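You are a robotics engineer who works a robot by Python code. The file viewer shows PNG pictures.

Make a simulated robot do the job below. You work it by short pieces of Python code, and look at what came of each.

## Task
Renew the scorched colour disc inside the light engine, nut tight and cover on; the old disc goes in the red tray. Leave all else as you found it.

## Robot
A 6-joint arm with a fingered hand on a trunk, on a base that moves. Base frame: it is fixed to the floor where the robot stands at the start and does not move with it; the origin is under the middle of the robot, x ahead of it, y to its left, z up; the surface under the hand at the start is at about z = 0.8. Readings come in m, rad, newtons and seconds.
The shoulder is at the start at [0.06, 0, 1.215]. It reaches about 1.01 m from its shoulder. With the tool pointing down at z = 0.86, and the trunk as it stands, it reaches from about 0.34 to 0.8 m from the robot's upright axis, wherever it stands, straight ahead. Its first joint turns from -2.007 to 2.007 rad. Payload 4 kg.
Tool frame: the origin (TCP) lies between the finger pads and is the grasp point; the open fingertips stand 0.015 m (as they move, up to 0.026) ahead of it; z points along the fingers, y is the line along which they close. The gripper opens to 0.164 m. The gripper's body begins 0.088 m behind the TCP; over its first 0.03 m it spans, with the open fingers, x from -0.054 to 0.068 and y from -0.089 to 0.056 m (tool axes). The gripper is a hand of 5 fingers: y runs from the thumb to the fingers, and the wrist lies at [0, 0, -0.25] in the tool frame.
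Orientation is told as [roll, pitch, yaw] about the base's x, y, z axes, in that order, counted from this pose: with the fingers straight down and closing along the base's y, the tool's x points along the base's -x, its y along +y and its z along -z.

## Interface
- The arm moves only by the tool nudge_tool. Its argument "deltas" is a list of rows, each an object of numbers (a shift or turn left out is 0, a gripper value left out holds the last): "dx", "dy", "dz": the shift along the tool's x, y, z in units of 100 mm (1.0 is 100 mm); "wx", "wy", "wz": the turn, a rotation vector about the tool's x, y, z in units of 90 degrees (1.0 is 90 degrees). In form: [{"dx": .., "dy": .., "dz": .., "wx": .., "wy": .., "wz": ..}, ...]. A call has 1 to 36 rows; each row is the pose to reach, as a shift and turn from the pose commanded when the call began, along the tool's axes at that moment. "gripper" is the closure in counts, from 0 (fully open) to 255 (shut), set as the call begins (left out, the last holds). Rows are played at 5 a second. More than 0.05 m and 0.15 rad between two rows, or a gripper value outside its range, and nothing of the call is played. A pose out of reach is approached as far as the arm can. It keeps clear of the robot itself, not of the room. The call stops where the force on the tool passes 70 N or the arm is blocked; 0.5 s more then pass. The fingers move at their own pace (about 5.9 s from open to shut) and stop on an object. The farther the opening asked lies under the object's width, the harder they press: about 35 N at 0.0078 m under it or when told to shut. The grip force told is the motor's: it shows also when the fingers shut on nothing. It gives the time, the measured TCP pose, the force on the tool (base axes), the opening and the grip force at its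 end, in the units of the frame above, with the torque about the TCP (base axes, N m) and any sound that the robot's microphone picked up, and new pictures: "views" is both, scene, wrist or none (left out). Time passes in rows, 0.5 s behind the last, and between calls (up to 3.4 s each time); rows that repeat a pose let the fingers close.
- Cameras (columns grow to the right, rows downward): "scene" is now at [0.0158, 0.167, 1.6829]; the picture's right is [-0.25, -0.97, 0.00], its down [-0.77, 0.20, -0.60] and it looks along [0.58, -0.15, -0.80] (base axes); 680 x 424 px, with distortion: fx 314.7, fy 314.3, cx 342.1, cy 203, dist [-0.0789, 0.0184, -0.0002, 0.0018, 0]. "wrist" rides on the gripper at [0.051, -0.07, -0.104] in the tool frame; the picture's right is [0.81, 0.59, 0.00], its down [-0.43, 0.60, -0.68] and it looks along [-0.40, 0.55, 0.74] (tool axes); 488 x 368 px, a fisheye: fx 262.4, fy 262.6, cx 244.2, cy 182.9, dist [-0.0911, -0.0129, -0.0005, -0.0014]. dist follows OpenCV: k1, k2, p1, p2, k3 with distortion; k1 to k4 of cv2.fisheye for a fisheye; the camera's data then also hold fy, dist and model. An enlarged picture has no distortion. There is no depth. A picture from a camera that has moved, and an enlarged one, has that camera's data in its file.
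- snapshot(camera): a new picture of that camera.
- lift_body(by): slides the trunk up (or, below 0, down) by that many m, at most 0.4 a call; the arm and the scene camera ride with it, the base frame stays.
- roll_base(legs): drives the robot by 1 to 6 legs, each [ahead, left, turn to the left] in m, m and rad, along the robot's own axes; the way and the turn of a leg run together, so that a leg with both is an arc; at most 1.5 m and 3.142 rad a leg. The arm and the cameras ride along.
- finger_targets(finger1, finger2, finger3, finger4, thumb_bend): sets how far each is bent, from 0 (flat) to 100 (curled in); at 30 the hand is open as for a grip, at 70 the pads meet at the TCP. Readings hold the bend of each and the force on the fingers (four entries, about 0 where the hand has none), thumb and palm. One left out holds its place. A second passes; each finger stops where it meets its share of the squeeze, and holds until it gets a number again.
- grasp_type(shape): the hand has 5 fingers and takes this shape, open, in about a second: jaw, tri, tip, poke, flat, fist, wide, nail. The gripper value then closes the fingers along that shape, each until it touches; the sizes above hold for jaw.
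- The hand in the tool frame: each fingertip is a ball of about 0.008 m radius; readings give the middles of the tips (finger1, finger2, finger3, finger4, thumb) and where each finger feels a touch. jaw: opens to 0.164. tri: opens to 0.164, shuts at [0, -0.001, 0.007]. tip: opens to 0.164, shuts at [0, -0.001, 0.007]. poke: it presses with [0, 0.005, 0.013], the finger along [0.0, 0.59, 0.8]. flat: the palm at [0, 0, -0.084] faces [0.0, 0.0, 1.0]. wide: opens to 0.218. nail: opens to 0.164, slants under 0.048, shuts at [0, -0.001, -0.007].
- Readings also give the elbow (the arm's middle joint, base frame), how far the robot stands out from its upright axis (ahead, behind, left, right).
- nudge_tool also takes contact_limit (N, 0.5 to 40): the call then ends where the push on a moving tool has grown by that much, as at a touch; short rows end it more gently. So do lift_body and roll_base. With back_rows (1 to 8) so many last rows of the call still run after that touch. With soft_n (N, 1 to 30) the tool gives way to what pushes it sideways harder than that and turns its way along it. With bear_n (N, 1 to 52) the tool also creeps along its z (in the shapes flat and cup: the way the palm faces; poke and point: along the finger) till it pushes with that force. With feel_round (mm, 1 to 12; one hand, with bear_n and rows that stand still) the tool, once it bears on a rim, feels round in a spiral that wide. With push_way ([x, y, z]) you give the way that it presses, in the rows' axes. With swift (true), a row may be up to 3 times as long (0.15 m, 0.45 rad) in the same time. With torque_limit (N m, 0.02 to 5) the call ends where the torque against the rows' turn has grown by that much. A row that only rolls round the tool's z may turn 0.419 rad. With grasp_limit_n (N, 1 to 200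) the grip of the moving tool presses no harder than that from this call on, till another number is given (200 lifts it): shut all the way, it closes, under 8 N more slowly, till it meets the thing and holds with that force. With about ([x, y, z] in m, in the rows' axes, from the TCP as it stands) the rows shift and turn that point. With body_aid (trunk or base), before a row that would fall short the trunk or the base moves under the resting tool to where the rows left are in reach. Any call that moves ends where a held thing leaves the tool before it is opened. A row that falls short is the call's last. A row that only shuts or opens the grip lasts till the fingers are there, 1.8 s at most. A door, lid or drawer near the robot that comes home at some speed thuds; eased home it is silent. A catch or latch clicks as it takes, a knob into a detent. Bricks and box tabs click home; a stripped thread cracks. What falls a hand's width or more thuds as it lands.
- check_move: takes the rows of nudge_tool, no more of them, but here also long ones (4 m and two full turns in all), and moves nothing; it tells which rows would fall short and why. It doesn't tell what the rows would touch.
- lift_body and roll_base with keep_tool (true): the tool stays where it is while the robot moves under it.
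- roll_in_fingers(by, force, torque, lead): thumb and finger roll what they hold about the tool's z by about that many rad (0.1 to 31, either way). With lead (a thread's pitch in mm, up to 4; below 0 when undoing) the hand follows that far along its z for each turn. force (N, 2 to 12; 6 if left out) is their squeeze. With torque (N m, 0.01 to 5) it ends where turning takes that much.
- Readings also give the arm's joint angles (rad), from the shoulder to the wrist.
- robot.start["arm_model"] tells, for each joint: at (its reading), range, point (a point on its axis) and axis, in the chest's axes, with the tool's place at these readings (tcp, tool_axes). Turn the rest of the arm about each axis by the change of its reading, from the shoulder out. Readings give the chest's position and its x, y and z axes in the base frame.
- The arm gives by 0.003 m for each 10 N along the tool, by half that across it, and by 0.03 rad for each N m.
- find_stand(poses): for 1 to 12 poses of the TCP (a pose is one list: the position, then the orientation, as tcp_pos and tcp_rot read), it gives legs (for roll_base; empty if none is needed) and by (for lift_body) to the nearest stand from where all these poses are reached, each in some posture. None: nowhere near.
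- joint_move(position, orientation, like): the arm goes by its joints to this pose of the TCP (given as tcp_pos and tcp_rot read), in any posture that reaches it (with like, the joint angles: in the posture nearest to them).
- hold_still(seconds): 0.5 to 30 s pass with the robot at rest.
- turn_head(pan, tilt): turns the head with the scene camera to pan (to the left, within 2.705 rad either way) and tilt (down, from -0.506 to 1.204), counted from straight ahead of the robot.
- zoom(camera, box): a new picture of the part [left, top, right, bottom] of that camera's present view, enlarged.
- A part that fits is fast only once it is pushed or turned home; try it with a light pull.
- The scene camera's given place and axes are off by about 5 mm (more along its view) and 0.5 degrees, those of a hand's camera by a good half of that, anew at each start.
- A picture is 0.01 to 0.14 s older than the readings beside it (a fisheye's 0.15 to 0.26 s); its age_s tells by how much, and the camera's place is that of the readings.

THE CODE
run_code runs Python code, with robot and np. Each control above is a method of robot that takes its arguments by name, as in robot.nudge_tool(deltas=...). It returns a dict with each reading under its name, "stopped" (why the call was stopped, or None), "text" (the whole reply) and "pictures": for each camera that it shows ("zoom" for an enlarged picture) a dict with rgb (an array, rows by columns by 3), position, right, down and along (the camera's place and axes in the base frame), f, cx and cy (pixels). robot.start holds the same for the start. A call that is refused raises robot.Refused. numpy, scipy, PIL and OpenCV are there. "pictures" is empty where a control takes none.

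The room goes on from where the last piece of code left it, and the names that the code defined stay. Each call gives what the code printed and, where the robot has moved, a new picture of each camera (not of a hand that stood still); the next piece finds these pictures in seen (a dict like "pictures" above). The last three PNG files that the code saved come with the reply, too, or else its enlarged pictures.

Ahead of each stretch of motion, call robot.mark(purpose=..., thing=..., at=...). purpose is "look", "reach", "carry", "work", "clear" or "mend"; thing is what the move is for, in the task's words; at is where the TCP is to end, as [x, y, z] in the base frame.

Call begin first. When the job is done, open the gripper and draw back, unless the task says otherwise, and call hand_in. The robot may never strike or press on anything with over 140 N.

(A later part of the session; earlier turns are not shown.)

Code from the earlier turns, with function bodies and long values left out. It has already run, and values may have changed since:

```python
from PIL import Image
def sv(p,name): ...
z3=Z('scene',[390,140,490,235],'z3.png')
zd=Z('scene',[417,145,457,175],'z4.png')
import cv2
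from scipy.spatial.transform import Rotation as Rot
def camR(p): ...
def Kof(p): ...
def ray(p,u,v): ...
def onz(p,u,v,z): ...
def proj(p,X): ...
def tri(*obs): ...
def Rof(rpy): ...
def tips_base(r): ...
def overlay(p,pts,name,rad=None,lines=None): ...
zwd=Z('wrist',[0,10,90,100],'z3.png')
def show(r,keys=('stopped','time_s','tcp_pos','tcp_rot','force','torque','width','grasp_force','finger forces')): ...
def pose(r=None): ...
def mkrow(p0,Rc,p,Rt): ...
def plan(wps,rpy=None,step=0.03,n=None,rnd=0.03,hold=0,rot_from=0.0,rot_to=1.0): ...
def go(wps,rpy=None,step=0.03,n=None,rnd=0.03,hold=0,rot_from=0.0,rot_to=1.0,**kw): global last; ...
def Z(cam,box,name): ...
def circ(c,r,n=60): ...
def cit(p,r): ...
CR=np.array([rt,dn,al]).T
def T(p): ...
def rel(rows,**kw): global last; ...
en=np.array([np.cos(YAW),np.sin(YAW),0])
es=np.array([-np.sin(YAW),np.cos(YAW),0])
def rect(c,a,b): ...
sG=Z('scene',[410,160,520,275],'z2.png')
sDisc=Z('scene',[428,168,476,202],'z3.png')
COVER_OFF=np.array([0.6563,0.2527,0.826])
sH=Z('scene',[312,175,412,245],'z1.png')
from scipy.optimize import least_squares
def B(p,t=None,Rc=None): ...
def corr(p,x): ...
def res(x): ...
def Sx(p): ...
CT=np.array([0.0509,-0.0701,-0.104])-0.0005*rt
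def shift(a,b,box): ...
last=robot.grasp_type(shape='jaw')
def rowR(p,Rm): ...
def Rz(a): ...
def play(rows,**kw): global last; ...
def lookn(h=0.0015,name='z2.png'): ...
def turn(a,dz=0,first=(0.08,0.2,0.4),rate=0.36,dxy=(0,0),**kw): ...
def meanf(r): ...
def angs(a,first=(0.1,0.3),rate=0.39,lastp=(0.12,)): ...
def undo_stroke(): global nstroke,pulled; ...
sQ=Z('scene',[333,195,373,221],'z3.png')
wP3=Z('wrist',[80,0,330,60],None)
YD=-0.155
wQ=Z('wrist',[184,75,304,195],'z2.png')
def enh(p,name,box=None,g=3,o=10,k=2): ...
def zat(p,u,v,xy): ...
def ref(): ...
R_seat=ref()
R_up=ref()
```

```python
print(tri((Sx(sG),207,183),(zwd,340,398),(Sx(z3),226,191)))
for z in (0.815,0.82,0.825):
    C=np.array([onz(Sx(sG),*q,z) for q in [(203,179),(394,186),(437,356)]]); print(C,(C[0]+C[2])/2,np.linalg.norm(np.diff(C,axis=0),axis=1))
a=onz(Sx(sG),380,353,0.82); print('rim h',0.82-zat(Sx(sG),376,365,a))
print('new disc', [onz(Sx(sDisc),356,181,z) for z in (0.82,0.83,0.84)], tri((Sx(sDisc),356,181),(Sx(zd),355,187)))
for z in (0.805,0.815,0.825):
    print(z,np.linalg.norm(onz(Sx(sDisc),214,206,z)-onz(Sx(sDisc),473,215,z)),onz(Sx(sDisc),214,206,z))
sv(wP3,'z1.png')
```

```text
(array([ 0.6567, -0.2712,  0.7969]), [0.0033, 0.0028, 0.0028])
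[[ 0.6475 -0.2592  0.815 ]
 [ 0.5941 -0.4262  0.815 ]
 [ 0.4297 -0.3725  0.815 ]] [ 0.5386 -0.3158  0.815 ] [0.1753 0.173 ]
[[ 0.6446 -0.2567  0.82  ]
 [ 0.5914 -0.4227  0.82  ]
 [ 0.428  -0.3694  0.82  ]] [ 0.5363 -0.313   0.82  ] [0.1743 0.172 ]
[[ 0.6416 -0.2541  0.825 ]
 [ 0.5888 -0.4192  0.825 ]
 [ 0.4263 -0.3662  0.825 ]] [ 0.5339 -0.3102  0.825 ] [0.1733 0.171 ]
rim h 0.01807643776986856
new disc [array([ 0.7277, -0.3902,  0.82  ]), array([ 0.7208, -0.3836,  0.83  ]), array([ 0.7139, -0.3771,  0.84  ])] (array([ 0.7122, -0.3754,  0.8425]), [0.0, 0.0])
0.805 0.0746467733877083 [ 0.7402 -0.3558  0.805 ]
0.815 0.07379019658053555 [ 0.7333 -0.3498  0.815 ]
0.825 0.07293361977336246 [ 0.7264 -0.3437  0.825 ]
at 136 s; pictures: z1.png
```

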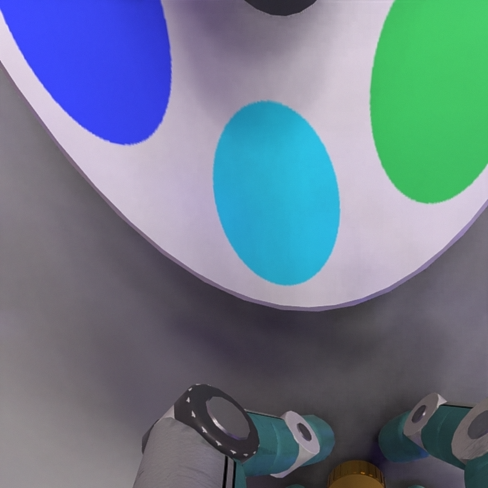

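```python
print('cyan',tri((Sx(sDisc),214,206),(B(wP3),277,197)))
x,y=0.537,-0.314
robot.mark(purpose='carry',thing='scorched colour disc',at=[x,y,0.825])
p0=pose()[0]
go([[p0[0],p0[1],0.945],[x,y,0.945],[x,y,0.85]],[0,0,YD],step=0.04,rnd=0.03)
sS=Z('scene',[333,195,373,221],'z1.png')
go([[x,y,0.812]],[0,0,YD],step=0.004,contact_limit=3)
wS=lookn(0.004); sS2=Z('scene',[400,175,450,215],'z3.png')
```

```text
cyan (array([ 0.7296, -0.3494,  0.8181]), [0.0022, 0.0022])
{'stopped': None, 'time_s': 140.5, 'tcp_pos': [0.5346, -0.3129, 0.847], 'tcp_rot': [0.007, 0.001, -0.163], 'force': [-0.5, 1.1, -0.1], 'torque': [0.03, -0.03, 0.0], 'width': 0.0202, 'grasp_force': 11.7, 'finger forces': [10.6, 11.7, 12.2, 11.5, 13.4, 0.0]}
['touch: [[0.0122, -0.0028, 0.007], [0.0087, 0.012, 0.0064], [-0.0105, 0.0118, 0.0055], [-0.0132, -0.0029, 0.0058], [0.0004, -0.0118, 0.0067]]', "joints allow a turn about the tool's z of: [5.061, -0.873]"]
{'stopped': "stopped in row 10: the force on the tool changed by as much as was asked; the commanded pose now lies on the row's line, as far along as the tool got", 'time_s': 143.1, 'tcp_pos': [0.5365, -0.3143, 0.8229], 'tcp_rot': [-0.002, 0.0, -0.154], 'force': [-0.9, -0.6, 0.1], 'torque': [-0.03, 0.02, 0.0], 'width': 0.0203, 'grasp_force': 12.1, 'finger forces': [10.6, 12.0, 12.5, 11.8, 15.5, 0.0]}
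['touch: [[0.0117, -0.0028, 0.0064], [0.0073, 0.0121, 0.006], [-0.0098, 0.0124, 0.0072], [-0.0128, -0.0037, 0.0063], [-0.0005, -0.0129, 0.0083]]', "joints allow a turn about the tool's z of: [5.061, -0.873]", "stopped in row 10: the force on the tool changed by as much as was asked; the commanded pose now lies on the row's line, as far along as the tool got"]
at 143 s; pictures: scene, wrist, z1.png, z2.png, z3.png
```

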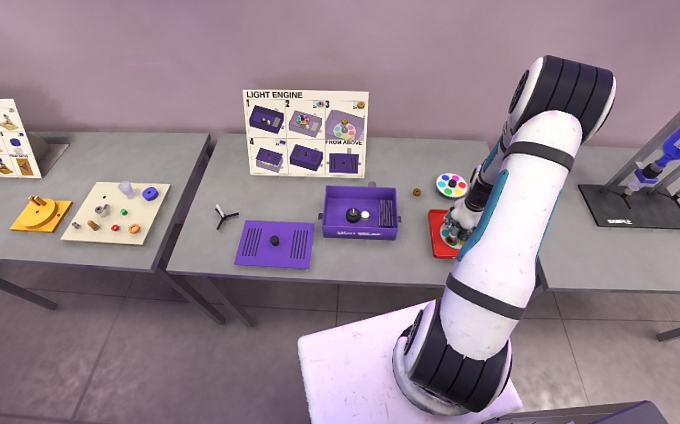

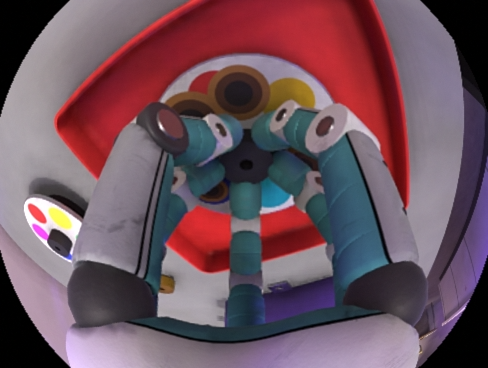

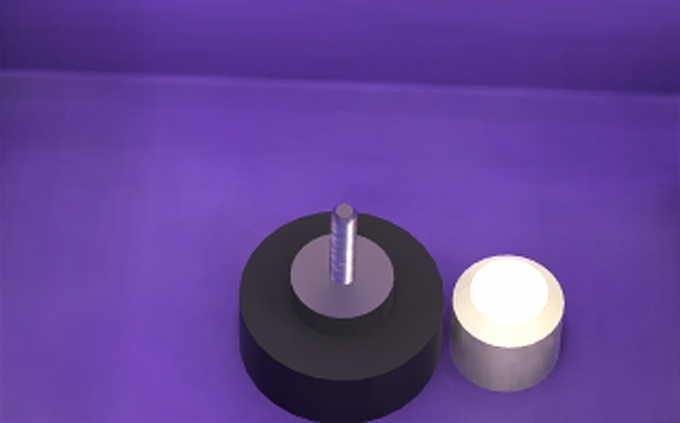

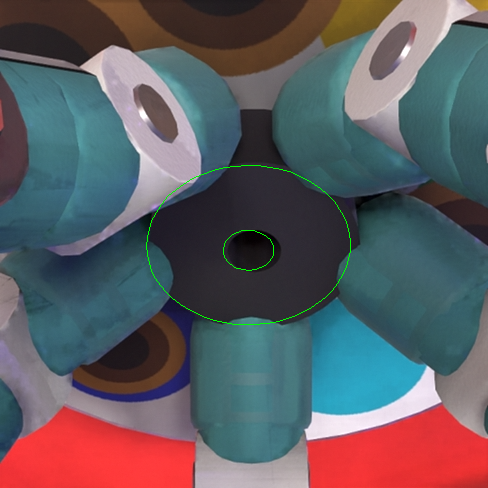

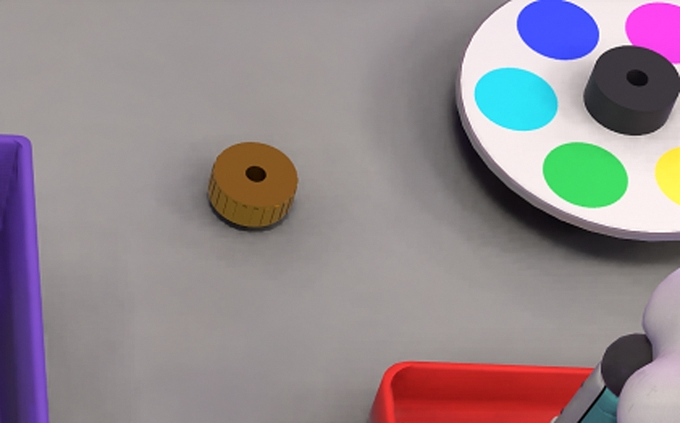

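```python
robot.mark(purpose='clear',thing='scorched colour disc',at=[x,y,0.87])
rel([(0,0,-0.0005),(0,0,-0.001),(0,0,-0.002)],gripper=188)
robot.mark(purpose='reach',thing='new colour disc',at=[0.719,-0.383,0.837])
go([[x,y,0.89],[0.719,-0.383,0.89],[0.719,-0.383,0.866]],[0,0,YD],step=0.035,rnd=0.03)
wT=Z('wrist',[184,75,304,195],'z2.png'); sT2=Z('scene',[428,160,476,202],'z1.png')
overlay(T(wT),[],'z2.png',None,[circ([0,0,0.034],0.0145),circ([0,0,0.034],0.0035)]); enh(wT,'z3.png',(140,120,350,340),2,10,3)
```

```text
{'stopped': None, 'time_s': 145.1, 'tcp_pos': [0.5368, -0.3128, 0.8241], 'tcp_rot': [0.0, -0.002, -0.154], 'force': [0.6, -0.1, -0.4], 'torque': [0.01, -0.01, -0.02], 'width': 0.0442, 'grasp_force': 0.0, 'finger forces': [0.0, 0.1, 0.1, 0.0, 0.0, 0.0]}
["joints allow a turn about the tool's z of: [5.061, -0.873]"]
{'stopped': None, 'time_s': 147.6, 'tcp_pos': [0.7205, -0.3833, 0.8663], 'tcp_rot': [0.001, -0.001, -0.156], 'force': [-0.7, -0.5, -0.1], 'torque': [-0.01, -0.02, 0.0], 'width': 0.0442, 'grasp_force': 0.1, 'finger forces': [0.1, 0.0, 0.0, 0.0, 0.0, 0.1]}
["joints allow a turn about the tool's z of: [5.061, -0.873]"]
at 148 s; pictures: scene, wrist, z1.png, z2.png, z3.png
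```

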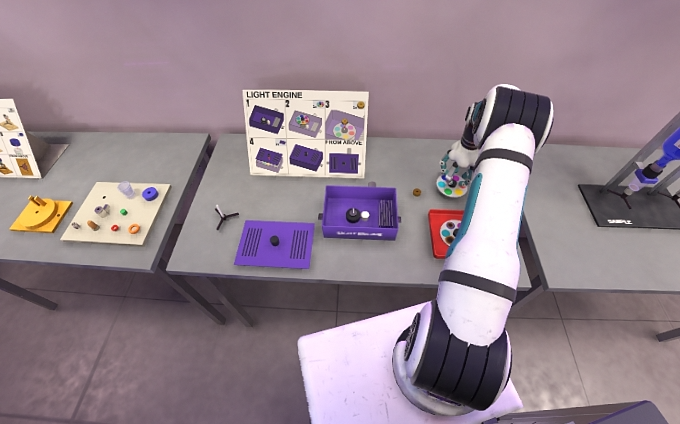

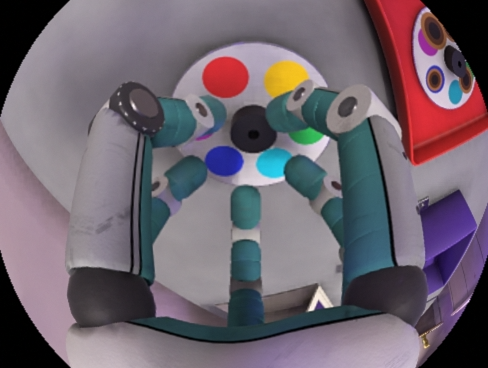

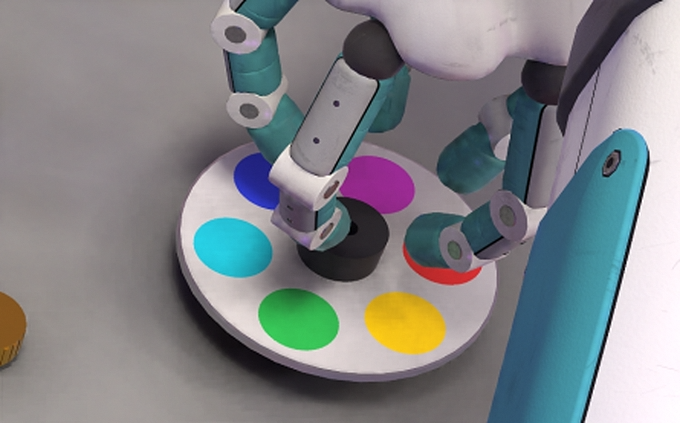

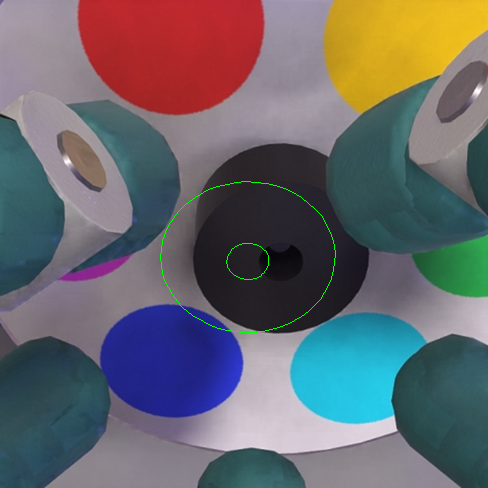

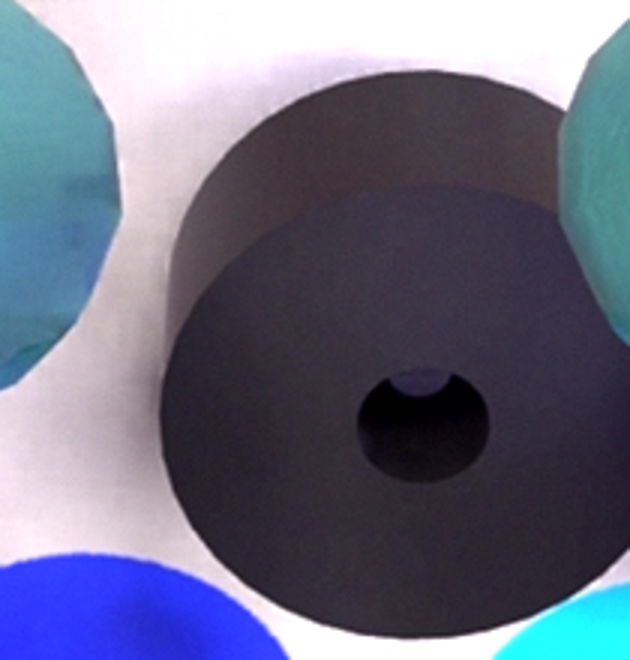

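```python
for h in (0.032,0.034,0.036):
    a,b=onz(T(wT),281,181.3,h),onz(T(wT),281,332.7,h); print(h,(a+b)/2,np.linalg.norm(a-b),onz(T(wT),281.2,261.7,h))
c=onz(T(wT),281.2,261.7,0.034); cx,cy=c[0]-0.0001,c[1]-0.0001
rel([(cx*0.5,cy*0.5,0.004),(cx,cy,0.011),(cx,cy,0.019),(cx,cy,0.025)]+[(cx,cy,z) for z in np.arange(0.0265,0.037,0.0015)],contact_limit=2.5)
wU=lookn(0.004); print(last['fingertips'])
```

```text
0.032 [0.0051 0.0022 0.032 ] 0.028745256475538196 [0.0052 0.0022 0.032 ]
0.034 [0.0045 0.0032 0.034 ] 0.02916798080186125 [0.0045 0.0033 0.034 ]
0.036 [0.0038 0.0043 0.036 ] 0.029590705128184295 [0.0038 0.0043 0.036 ]
{'stopped': "stopped in row 8: the force on the tool changed by as much as was asked; the commanded pose now lies on the row's line, as far along as the tool got", 'time_s': 150.0, 'tcp_pos': [0.7166, -0.3808, 0.8393], 'tcp_rot': [0.0, -0.001, -0.156], 'force': [-1.0, -0.6, 0.4], 'torque': [-0.01, 0.0, 0.0], 'width': 0.0442, 'grasp_force': 0.1, 'finger forces': [0.2, 0.2, 0.1, 0.0, 0.5, 0.0]}
['touch: [-, -, -, -, [0.0003, -0.0311, 0.0157]]', "joints allow a turn about the tool's z of: [5.061, -0.873]", "stopped in row 8: the force on the tool changed by as much as was asked; the commanded pose now lies on the row's line, as far along as the tool got"]
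[[0.0277, -0.0086, 0.0061], [0.018, 0.024, 0.0064], [-0.0176, 0.024, 0.0065], [-0.0291, -0.01, 0.0065], [0.0, -0.0287, 0.0065]]
at 150 s; pictures: scene, wrist, z2.png
```

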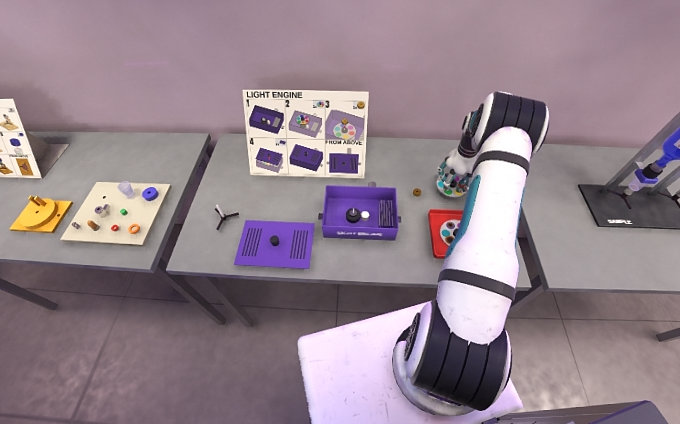

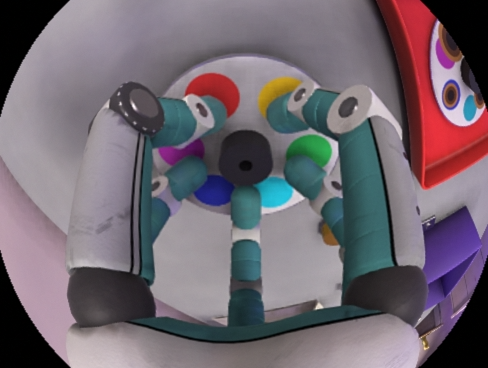

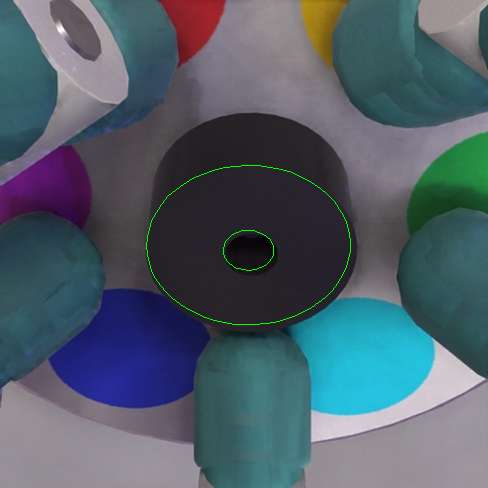

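```python
rel([(0,0.0003,0.0003),(0,0.0003,0.0006),(0,0.0003,0.0009)]+[(0,0.0003,0.0012)]*3,gripper=255,grasp_limit_n=14); print(last['fingertips'])
robot.mark(purpose='carry',thing='new colour disc',at=[0.688,-0.011,0.85])
rel([(0,0,-z) for z in (0.002,0.005,0.010,0.015,0.02,0.025)],contact_limit=8); print(last['fingertips'])
wV=lookn(0.004); sV=Z('scene',[428,160,476,202],'z1.png')
```

```text
{'stopped': None, 'time_s': 152.6, 'tcp_pos': [0.7167, -0.3803, 0.8392], 'tcp_rot': [0.001, -0.001, -0.156], 'force': [-1.0, 0.2, 3.6], 'torque': [0.0, 0.04, -0.02], 'width': 0.0219, 'grasp_force': 13.6, 'finger forces': [11.9, 15.4, 12.3, 12.1, 15.1, 0.0]}
['mean force: [0.05, -0.19, 2.94]', 'touch: [[0.0115, -0.003, 0.006], [0.0084, 0.0117, 0.0082], [-0.0099, 0.0127, 0.0068], [-0.0142, -0.004, 0.0051], [-0.0001, -0.0115, 0.0073]]', "joints allow a turn about the tool's z of: [5.061, -0.873]"]
[[0.0172, -0.0048, 0.0059], [0.0112, 0.0157, 0.0064], [-0.0121, 0.0161, 0.0061], [-0.0186, -0.0063, 0.0061], [0.0008, -0.0175, 0.0067]]
{'stopped': None, 'time_s': 154.2, 'tcp_pos': [0.7156, -0.381, 0.8623], 'tcp_rot': [0.0, -0.003, -0.156], 'force': [0.1, 1.5, 0.2], 'torque': [-0.01, 0.01, -0.01], 'width': 0.0219, 'grasp_force': 14.2, 'finger forces': [11.3, 14.5, 12.6, 12.1, 14.6, 0.1]}
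['touch: [[0.0117, -0.0035, 0.0058], [0.0083, 0.0118, 0.0074], [-0.0108, 0.0128, 0.0051], [-0.0145, -0.0041, 0.0055], [0.0002, -0.0126, 0.0065]]', "joints allow a turn about the tool's z of: [5.061, -0.873]"]
[[0.0172, -0.0048, 0.0059], [0.0112, 0.0157, 0.0064], [-0.0121, 0.0161, 0.0061], [-0.0186, -0.0063, 0.0061], [0.0008, -0.0175, 0.0067]]
at 154 s; pictures: scene, wrist, z2.png, z1.png
```

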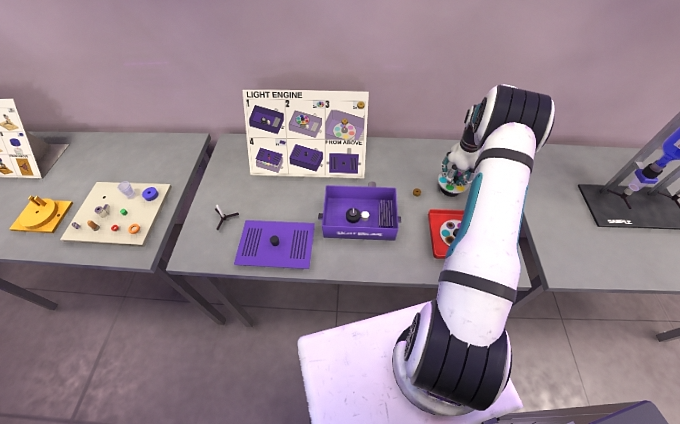

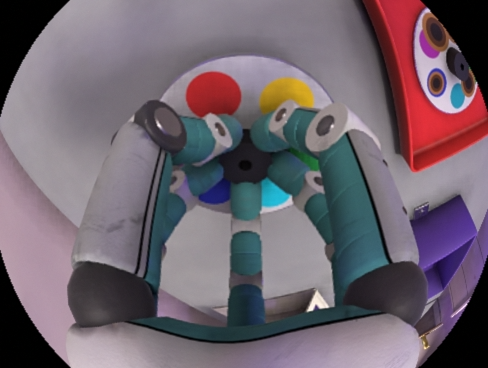

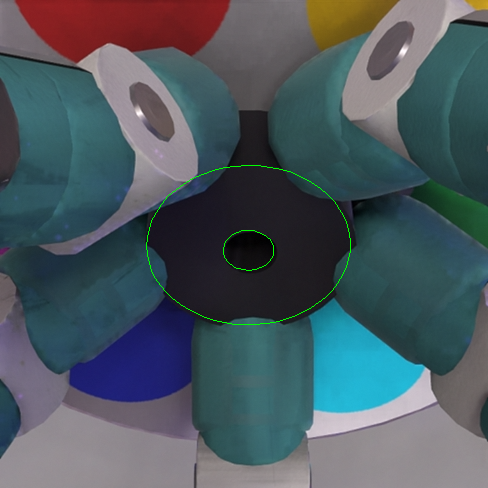

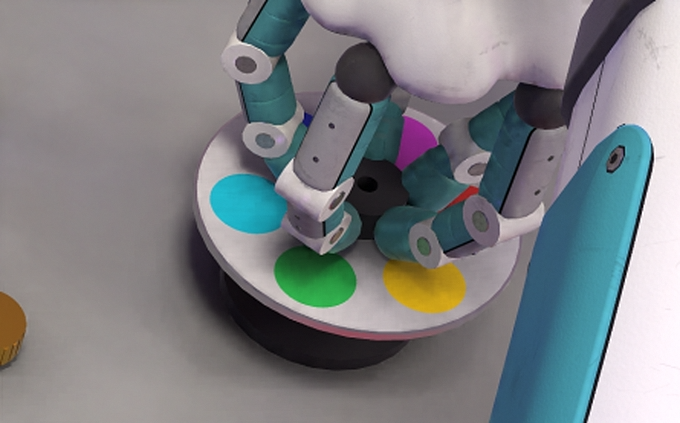

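```python
p0=pose()[0]
go([[p0[0],p0[1],0.935],[0.6875,-0.0113,0.935],[0.6875,-0.0113,0.8845]],[0,0,-0.15],step=0.04,rnd=0.04)
def cmp(a,b,name):
    A=cv2.cvtColor(a['rgb'],cv2.COLOR_RGB2GRAY).astype(float); Bm=cv2.cvtColor(b['rgb'],cv2.COLOR_RGB2GRAY).astype(float)
    A=np.clip(A/A.mean()*110,0,255); Bm=np.clip(Bm/Bm.mean()*110,0,255)
    Image.fromarray(np.dstack([A,Bm,Bm]).astype(np.uint8)).save(name)
N1=ref(); sv(N1['s'],'z1.png'); cmp(R_up['wa'],N1['wa'],'z2.png'); cmp(R_up['wb'],N1['wb'],'z3.png'); print(last['joint angles'],R_up['rd']['joint angles'])
```

```text
{'stopped': None, 'time_s': 158.0, 'tcp_pos': [0.6861, -0.0087, 0.8844], 'tcp_rot': [0.003, 0.006, -0.145], 'force': [0.7, 0.4, -0.4], 'torque': [0.03, 0.0, 0.0], 'width': 0.0221, 'grasp_force': 14.2, 'finger forces': [10.2, 15.3, 12.5, 11.3, 15.4, 0.0]}
['touch: [[0.0119, -0.003, 0.0057], [0.0087, 0.0119, 0.0058], [-0.0094, 0.0125, 0.0058], [-0.0139, -0.0032, 0.0061], [-0.0001, -0.0113, 0.0059]]', "joints allow a turn about the tool's z of: [4.363, -1.571]"]
[0.021, 0.705, 0.0, 1.878, 0.009, 0.562, -1.454] [0.019, 0.703, 0.0, 1.883, -0.01, 0.553, -1.431]
at 158 s; pictures: scene, wrist, z1.png, z2.png, z3.png
```

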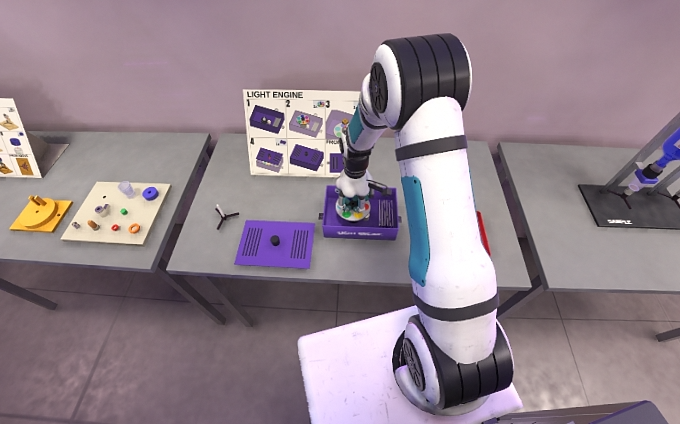

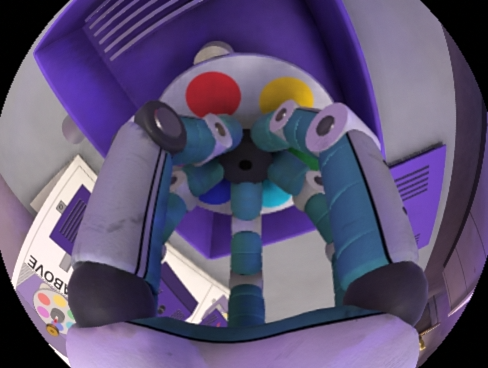

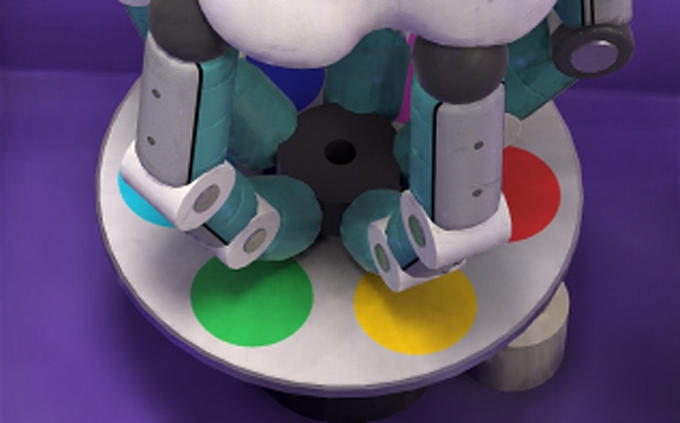

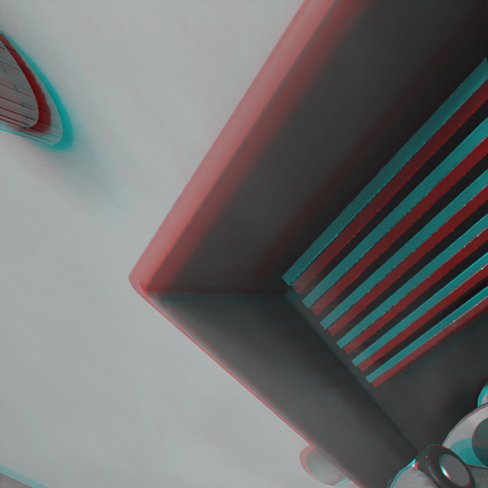

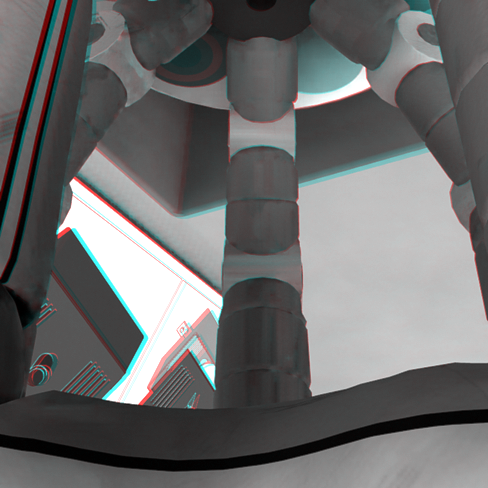

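```python
from scipy.ndimage import map_coordinates, gaussian_filter
BC=np.array([0.6825,-0.0307,0])
print('fin',tri((Sx(sH),444,151),(B(R_up['wa']),371,386)),tri((Sx(sH),518,154),(B(R_up['wa']),297,291)))
cardn=None
def rays(p,uv):
    n=cv2.fisheye.undistortPoints(uv[None].astype(float),Kof(p),np.array(p['dist'],float))[0]; d=np.c_[n,np.ones(len(n))]; return d/np.linalg.norm(d,axis=1)[:,None]
def cast(o,D,zfin=0.842):
    M=np.array([en,es,[0,0,1]]); ob=M@(o-BC); Db=D@M.T; best=np.where(Db[:,2]<-0.02,(0.80-ob[2])/np.minimum(Db[:,2],-0.02),5.)
    cv_=M@(COVER_OFF-BC)
    boxes=[([-.08,-.115,.8],[-.076,.115,.869]),([.076,-.115,.8],[.08,.115,.869]),([-.08,-.115,.8],[.08,-.111,.869]),([-.08,.111,.8],[.08,.115,.869]),([-.05,-.103,.8],[.05,-.06,zfin]),([cv_[0]-.08,cv_[1]-.115,.8],[cv_[0]+.08,cv_[1]+.115,.808]),([0.20,-0.02,0.8],[0.21,0.42,1.1])]
    for lo,hi in boxes:
        lo=np.array(lo)-0.0025; hi=np.array(hi)+[0.0025,0.0025,0]
        t0=(lo-ob)/Db; t1=(hi-ob)/Db; a=np.minimum(t0,t1).max(1); b=np.maximum(t0,t1).min(1); hit=(a<b)&(a>0)&(a<best); best=np.where(hit,a,best)
    return best
def feat(p,s):
    g=np.log(cv2.cvtColor(p['rgb'],cv2.COLOR_RGB2GRAY).astype(float)+15); return gaussian_filter(g,s)-gaussian_filter(g,s*2.5)
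def mkmask(polys):
    m=np.zeros((368,488),np.uint8)
    for q in polys: cv2.fillPoly(m,[np.array(q)],1)
    return m>0
MASK=mkmask([[(30,60),(85,8),(400,8),(440,60),(440,130),(375,125),(340,80),(270,40),(190,38),(150,80),(115,115),(95,150),(55,150)],[(415,140),(452,135),(452,200),(418,250)],[(178,228),(222,228),(220,312),(168,300)],[(272,228),(305,222),(318,260),(272,270)],[(22,230),(70,150),(72,170),(56,270),(52,320),(25,310)]])
def align(refp,t0,R0_,cur,x0=None,mask=None):
    mask=MASK if mask is None else mask
    x=np.zeros(6) if x0 is None else np.array(x0,float)
    for s in (3,1.6,0.9):
        A=feat(refp,s); Bm=feat(cur,s); gy,gx=np.gradient(A); g=np.hypot(gx,gy); v,u=np.nonzero(mask&(g>np.percentile(g[mask],80)))
        o=t0+R0_@CT; D=rays(refp,np.c_[u,v])@(R0_@CR).T; X=o+D*cast(o,D)[:,None]; a=A[v,u]
        def f(x):
            Rc=Rot.from_rotvec(x[3:]).as_matrix()@R0_; q=proj(T(cur),(X-t0-x[:3])@Rc); return map_coordinates(Bm,[q[:,1],q[:,0]],order=1,mode='nearest')-a
        def jac(x):
            f0=f(x); return np.array([(f(x+e)-f0)/np.abs(e).sum() for e in np.diag([5e-5]*3+[3e-4]*3)]).T
        r=least_squares(f,x,jac=jac,loss='cauchy',f_scale=0.015,x_scale=[1e-3]*3+[5e-3]*3); x=r.x
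    return x,np.median(np.abs(r.fun))/np.median(np.abs(a))
t0,R0_=pose(R_up['rd'])
x,q=align(R_up['full'],t0,R0_,N1['full']); print('now vs up',x*1000,q)
xs,q=align(R_up['full'],t0,R0_,R_seat['full'],[0.0005,0,-0.0337,0,0,0]); print('seat vs up',xs*1000,q)
print(shift(R_up['s'],N1['s'],(328,135,372,175)),shift(R_up['s'],N1['s'],(520,350,580,398)),shift(R_up['w'],N1['w'],(215,220,290,280)))
```

```text
fin (array([ 0.7261, -0.1144,  0.8131]), [0.0022, 0.0022]) (array([ 0.6886, -0.1386,  0.8535]), [0.0015, 0.0015])
now vs up [ 0.6763  1.9619 -0.4909 10.821   5.1735  3.6842] 0.14602129200630123
seat vs up [  0.7747  -0.6858 -34.7694  -3.7854   3.6139   0.5942] 0.4554419898086712
[-9.8304 -3.1557  0.979 ] [-0.0514 -0.1408  0.9963] [-1.4927  2.7761  0.9871]
at 158 s; pictures: none, as the robot has not moved
```

```python
def relb(ds,**kw):
    Rc=Rof([0,0,last['tcp_rot'][2]]); return rel([tuple(Rc.T@np.array(d)) for d in ds],**kw)
d=0.0008*en-0.0025*es
relb([d*0.6+[0,0,-0.002],d+[0,0,-0.005]],contact_limit=3)
N2=ref(); sv(N2['s'],'z1.png')
def report(Nn):
    x,q=align(R_up['full'],t0,R0_,Nn['full'],np.r_[np.array(Nn['rd']['tcp_pos'])-t0,np.array(Nn['rd']['tcp_rot'])-R_up['rd']['tcp_rot']]); print('vs up n,s,z',x[:3]@en*1000,x[:3]@es*1000,x[2]*1000,x[3:],q); return x
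x=report(N2); print(shift(N1['s'],N2['s'],(318,132,362,172)),shift(R_up['s'],N2['s'],(520,360,580,398)))
```

```text
{'stopped': None, 'time_s': 159.5, 'tcp_pos': [0.6881, -0.0121, 0.8792], 'tcp_rot': [0.003, 0.006, -0.145], 'force': [-0.3, 0.5, -0.8], 'torque': [0.02, -0.01, 0.0], 'width': 0.022, 'grasp_force': 13.8, 'finger forces': [9.9, 15.2, 13.7, 11.5, 16.1, 0.0]}
['touch: [[0.0123, -0.0025, 0.0062], [0.0082, 0.0109, 0.0057], [-0.0096, 0.0124, 0.006], [-0.0148, -0.0034, 0.0064], [0.0005, -0.0119, 0.0064]]', "joints allow a turn about the tool's z of: [4.363, -1.571]"]
vs up n,s,z 1.0116687142521368 -0.9701929437394973 -4.835364470090557 [0.0089 0.0046 0.0041] 0.19383718150847934
[18.8683  6.5574  0.9794] [0.0205 0.0962 0.9968]
at 160 s; pictures: scene, wrist, z1.png
```

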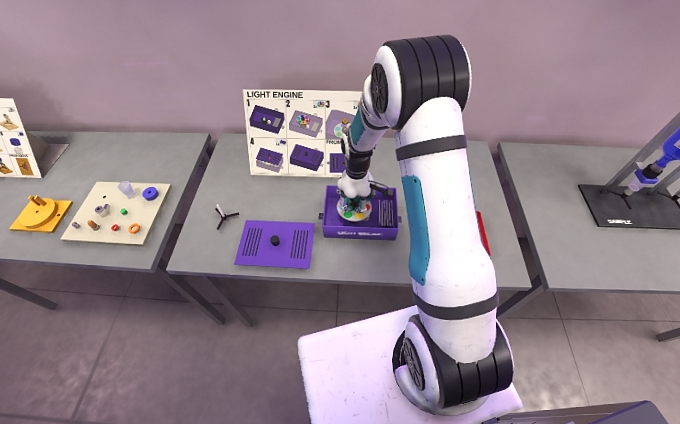

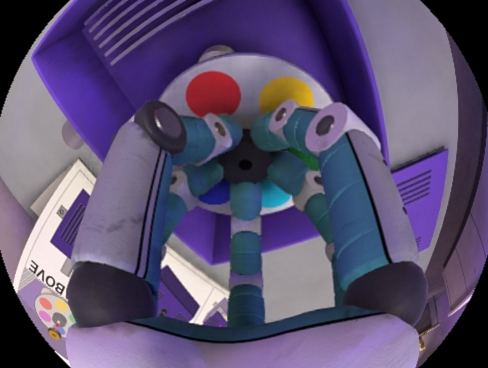

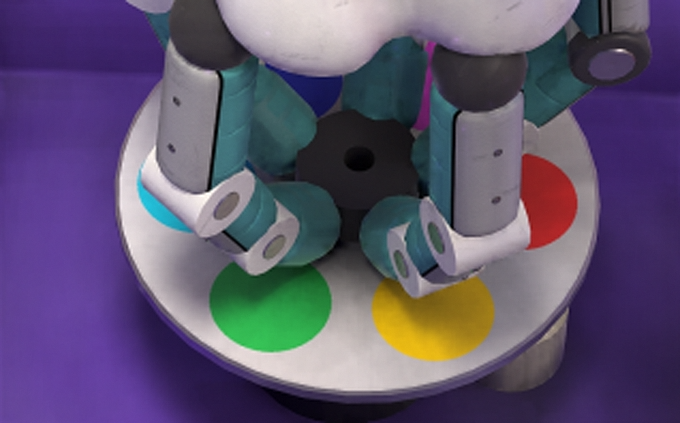

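```python
N3=ref(); x=report(N3); print(shift(N1['s'],N3['s'],(318,132,362,172)),shift(R_up['s'],N3['s'],(520,360,580,398)),shift(N1['w'],N3['w'],(215,220,290,280)),N3['s']['age_s'],N3['w']['age_s'],N3['s']['position'],N1['s']['position'],N3['s']['f'])
cmp(R_up['wa'],N3['wa'],'z2.png'); cmp(R_up['s'],N3['s'],'z1.png')
im=N3['full']['rgb'].copy(); im[~MASK]//=3; Image.fromarray(im).resize((976,736)).save('z3.png')
```

```text
vs up n,s,z 1.0206439031814238 -0.9695149644640688 -4.833513019915562 [0.0089 0.0047 0.0041] 0.19202146637147438
[18.8479  6.5547  0.9788] [0.0219 0.0982 0.9968] [-0.8604 -0.8133  0.9831] 0.075 0.244 [0.137  0.1674 1.6828] [0.1368 0.1676 1.6828] 4374.4
at 160 s; pictures: z2.png, z1.png, z3.png
```

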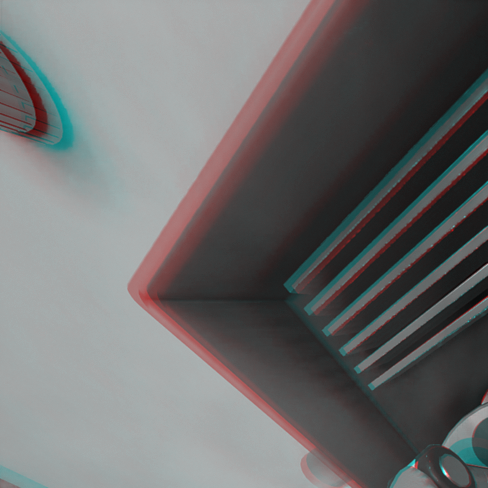

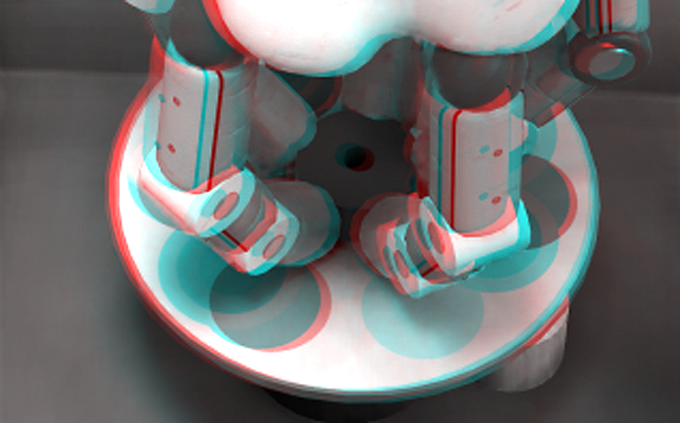

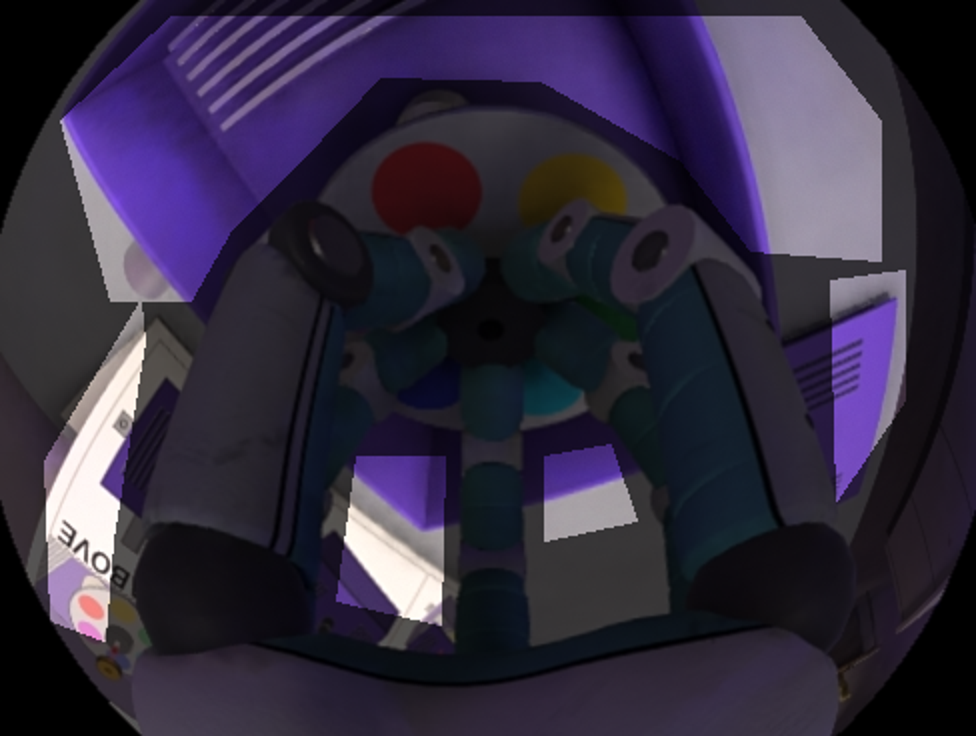

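```python
last=robot.hold_still(seconds=0.6); show(last)
N3=ref(); x=report(N3); print(shift(N1['s'],N3['s'],(318,132,362,172)),shift(R_up['s'],N3['s'],(520,360,580,398)),shift(N1['w'],N3['w'],(215,220,290,280)))
sv(N3['s'],'z1.png')
```

```text
{'stopped': None, 'time_s': 160.1, 'tcp_pos': [0.688, -0.0119, 0.8792], 'tcp_rot': [0.003, 0.006, -0.145], 'force': [-0.3, -0.3, -1.0], 'torque': [-0.02, -0.01, -0.01], 'width': 0.022, 'grasp_force': 13.6, 'finger forces': [10.0, 15.5, 13.5, 11.5, 16.3, 0.0]}
vs up n,s,z 1.5367297818860643 -1.8422590685247207 -4.967241259653605 [0.0089 0.0046 0.0041] 0.2011910485426799
[18.3354  7.006   0.9765] [0.0643 0.0602 0.997 ] [-0.7198 -0.7263  0.9797]
at 160 s; pictures: scene, wrist, z1.png
```

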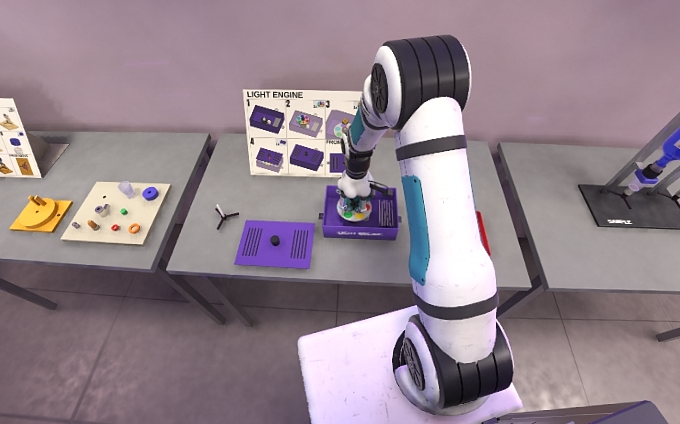

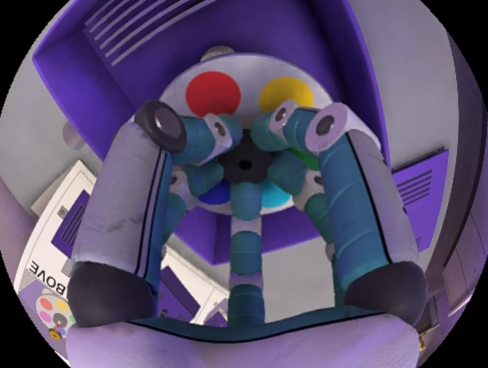

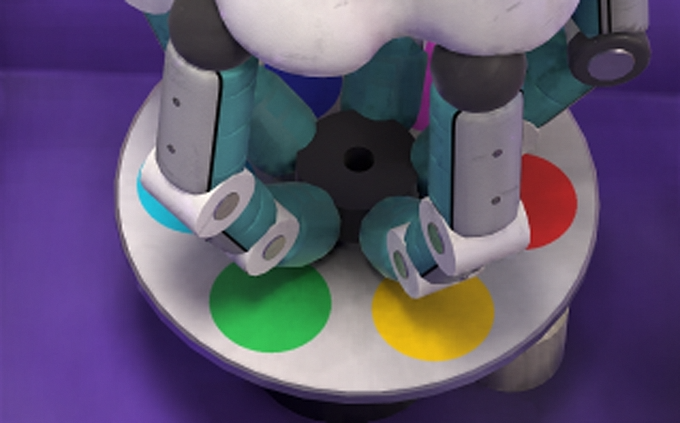

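```python
d=-0.0003*en+0.0010*es
relb([d+[0,0,-z] for z in (0.0005,0.0015,0.003,0.0045,0.006,0.008,0.010,0.012)],contact_limit=3)
N4=ref(); x=report(N4); print(shift(N1['s'],N4['s'],(318,132,362,172)),shift(N1['w'],N4['w'],(215,220,290,280)))
sv(N4['s'],'z1.png'); sv(N4['w'],'z2.png')
```

```text
{'stopped': None, 'time_s': 162.1, 'tcp_pos': [0.6875, -0.0113, 0.8686], 'tcp_rot': [0.003, 0.006, -0.145], 'force': [0.1, 0.7, -0.2], 'torque': [0.01, 0.0, -0.01], 'width': 0.022, 'grasp_force': 13.5, 'finger forces': [9.4, 15.4, 12.9, 11.5, 16.4, 0.1]}
['touch: [[0.0118, -0.0026, 0.0054], [0.0087, 0.0114, 0.0057], [-0.0102, 0.0117, 0.0061], [-0.0138, -0.0035, 0.0067], [-0.0002, -0.0114, 0.0065]]', "joints allow a turn about the tool's z of: [4.363, -1.571]"]
vs up n,s,z 0.6851031216577719 0.042031792195607105 -15.17944697652161 [0.0094 0.0059 0.0043] 0.2428356181745472
[-25.     -25.       0.4891] [-1.2267 -1.7162  0.9818]
at 162 s; pictures: scene, wrist, z1.png, z2.png
```

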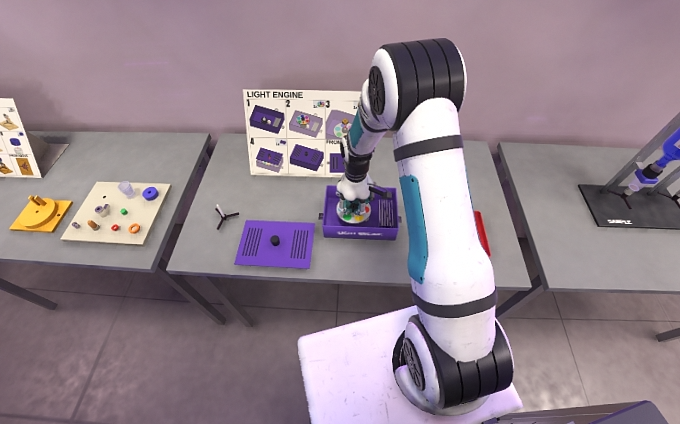

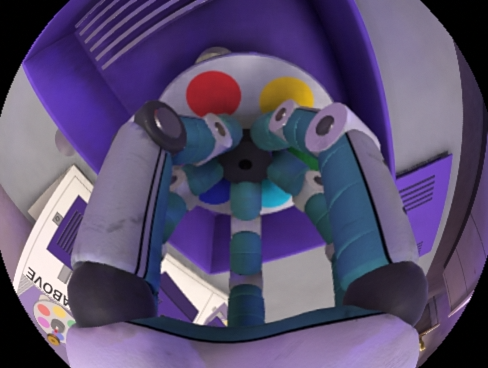

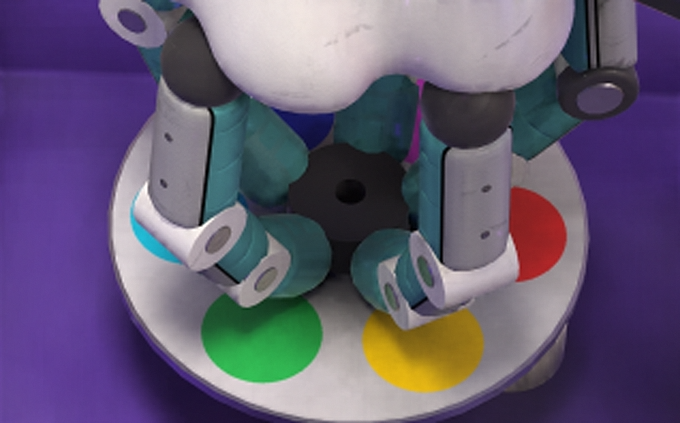

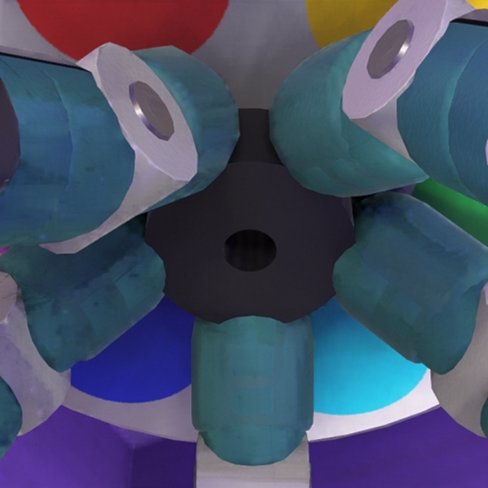

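```python
d=0.0003*en
relb([d+[0,0,-z] for z in (0.003,0.007,0.011,0.014,0.016,0.0175,0.019,0.0205,0.022,0.0235)],contact_limit=6)
N5=ref(); x=report(N5)
sv(N5['s'],'z1.png'); sv(N5['w'],'z2.png'); cmp(R_seat['s'],N5['s'],'z3.png')
```

```text
{'stopped': "stopped in row 10: the force on the tool changed by as much as was asked; the commanded pose now lies on the row's line, as far along as the tool got", 'time_s': 164.5, 'tcp_pos': [0.6874, -0.0115, 0.8508], 'tcp_rot': [0.003, 0.004, -0.145], 'force': [-0.1, 0.2, 1.2], 'torque': [0.01, -0.03, 0.02], 'width': 0.0219, 'grasp_force': 13.7, 'finger forces': [9.1, 15.7, 13.3, 12.2, 17.1, 0.0]}
['touch: [[0.0111, -0.0028, 0.0053], [0.0081, 0.0108, 0.0062], [-0.0091, 0.0123, 0.0061], [-0.014, -0.0041, 0.0069], [0.0003, -0.0122, 0.0054]]', "joints allow a turn about the tool's z of: [4.363, -1.571]", "stopped in row 10: the force on the tool changed by as much as was asked; the commanded pose now lies on the row's line, as far along as the tool got"]
vs up n,s,z 1.0588683236194407 -0.389502930060224 -34.705990620715006 [0.0069 0.0073 0.0046] 0.4605261456625617
at 165 s; pictures: scene, wrist, z1.png, z2.png, z3.png
```

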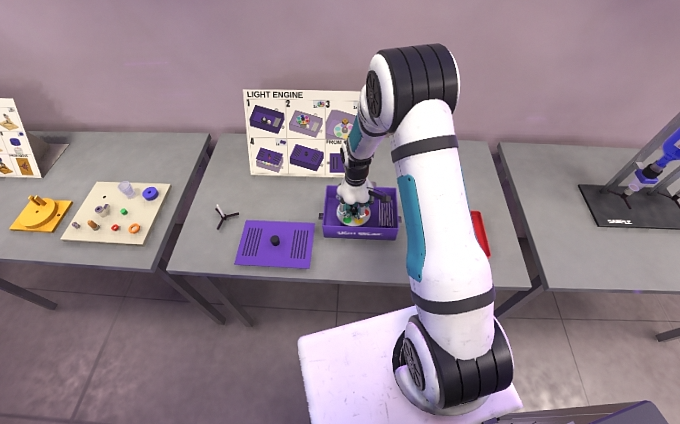

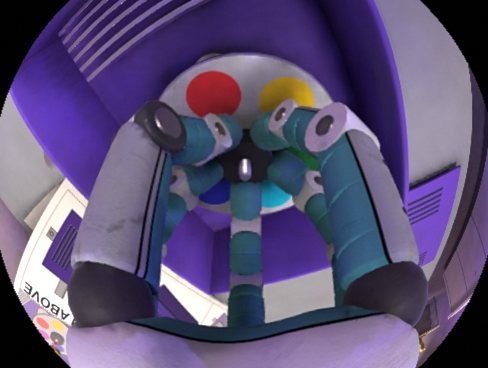

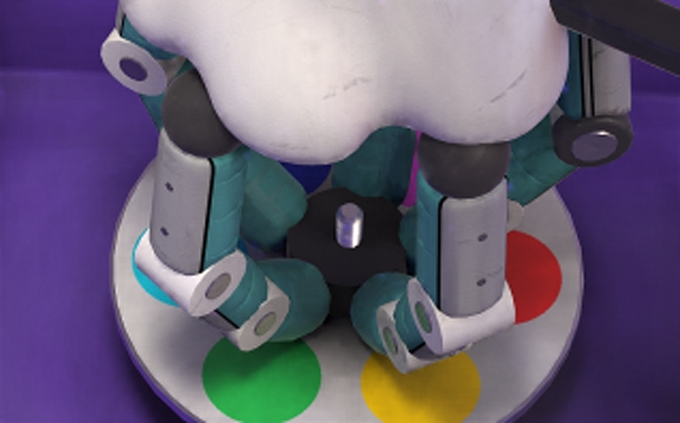

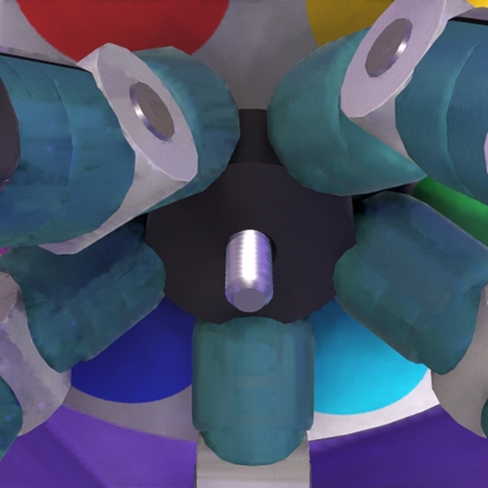

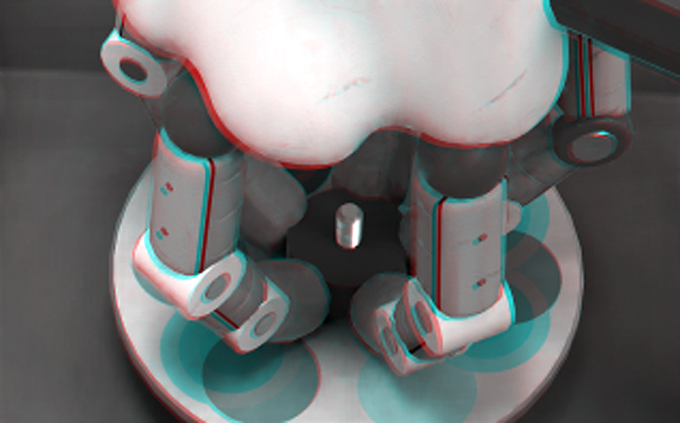

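```python
robot.mark(purpose='clear',thing='new colour disc',at=[0.6875,-0.0115,0.92])
rel([(0,0,0),(0,0,-0.0005),(0,0,-0.001)],gripper=190)
x,y=0.7265,-0.253
robot.mark(purpose='reach',thing='nut',at=[x,y,0.816])
p0=pose()[0]
go([[p0[0],p0[1],0.925],[x,y,0.925],[x,y,0.84]],[0,0,0.45],step=0.04,rnd=0.035,hold=1)
wW=Z('wrist',[184,85,304,205],'z2.png'); overlay(T(wW),[],'z2.png',None,[circ([0,0,0.0265],0.014),circ([0,0,0.0265],0.0035)])
sW=Z('scene',[333,195,373,221],'z1.png'); cmp(sQ,sW,'z3.png')
```

```text
{'stopped': None, 'time_s': 166.6, 'tcp_pos': [0.6885, -0.0118, 0.8517], 'tcp_rot': [0.003, 0.006, -0.145], 'force': [-0.6, -0.1, 0.5], 'torque': [-0.02, 0.01, 0.0], 'width': 0.0406, 'grasp_force': 0.0, 'finger forces': [0.0, 0.1, 0.0, 0.0, 0.1, 0.0]}
["joints allow a turn about the tool's z of: [4.363, -1.571]"]
{'stopped': None, 'time_s': 170.4, 'tcp_pos': [0.725, -0.2534, 0.8411], 'tcp_rot': [-0.005, -0.003, 0.444], 'force': [-0.4, 0.4, -0.3], 'torque': [0.0, 0.01, 0.05], 'width': 0.0419, 'grasp_force': 0.1, 'finger forces': [0.0, 0.0, 0.0, 0.0, 0.0, 0.0]}
["joints allow a turn about the tool's z of: [5.411, -0.524]"]
at 170 s; pictures: scene, wrist, z2.png, z1.png, z3.png
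```

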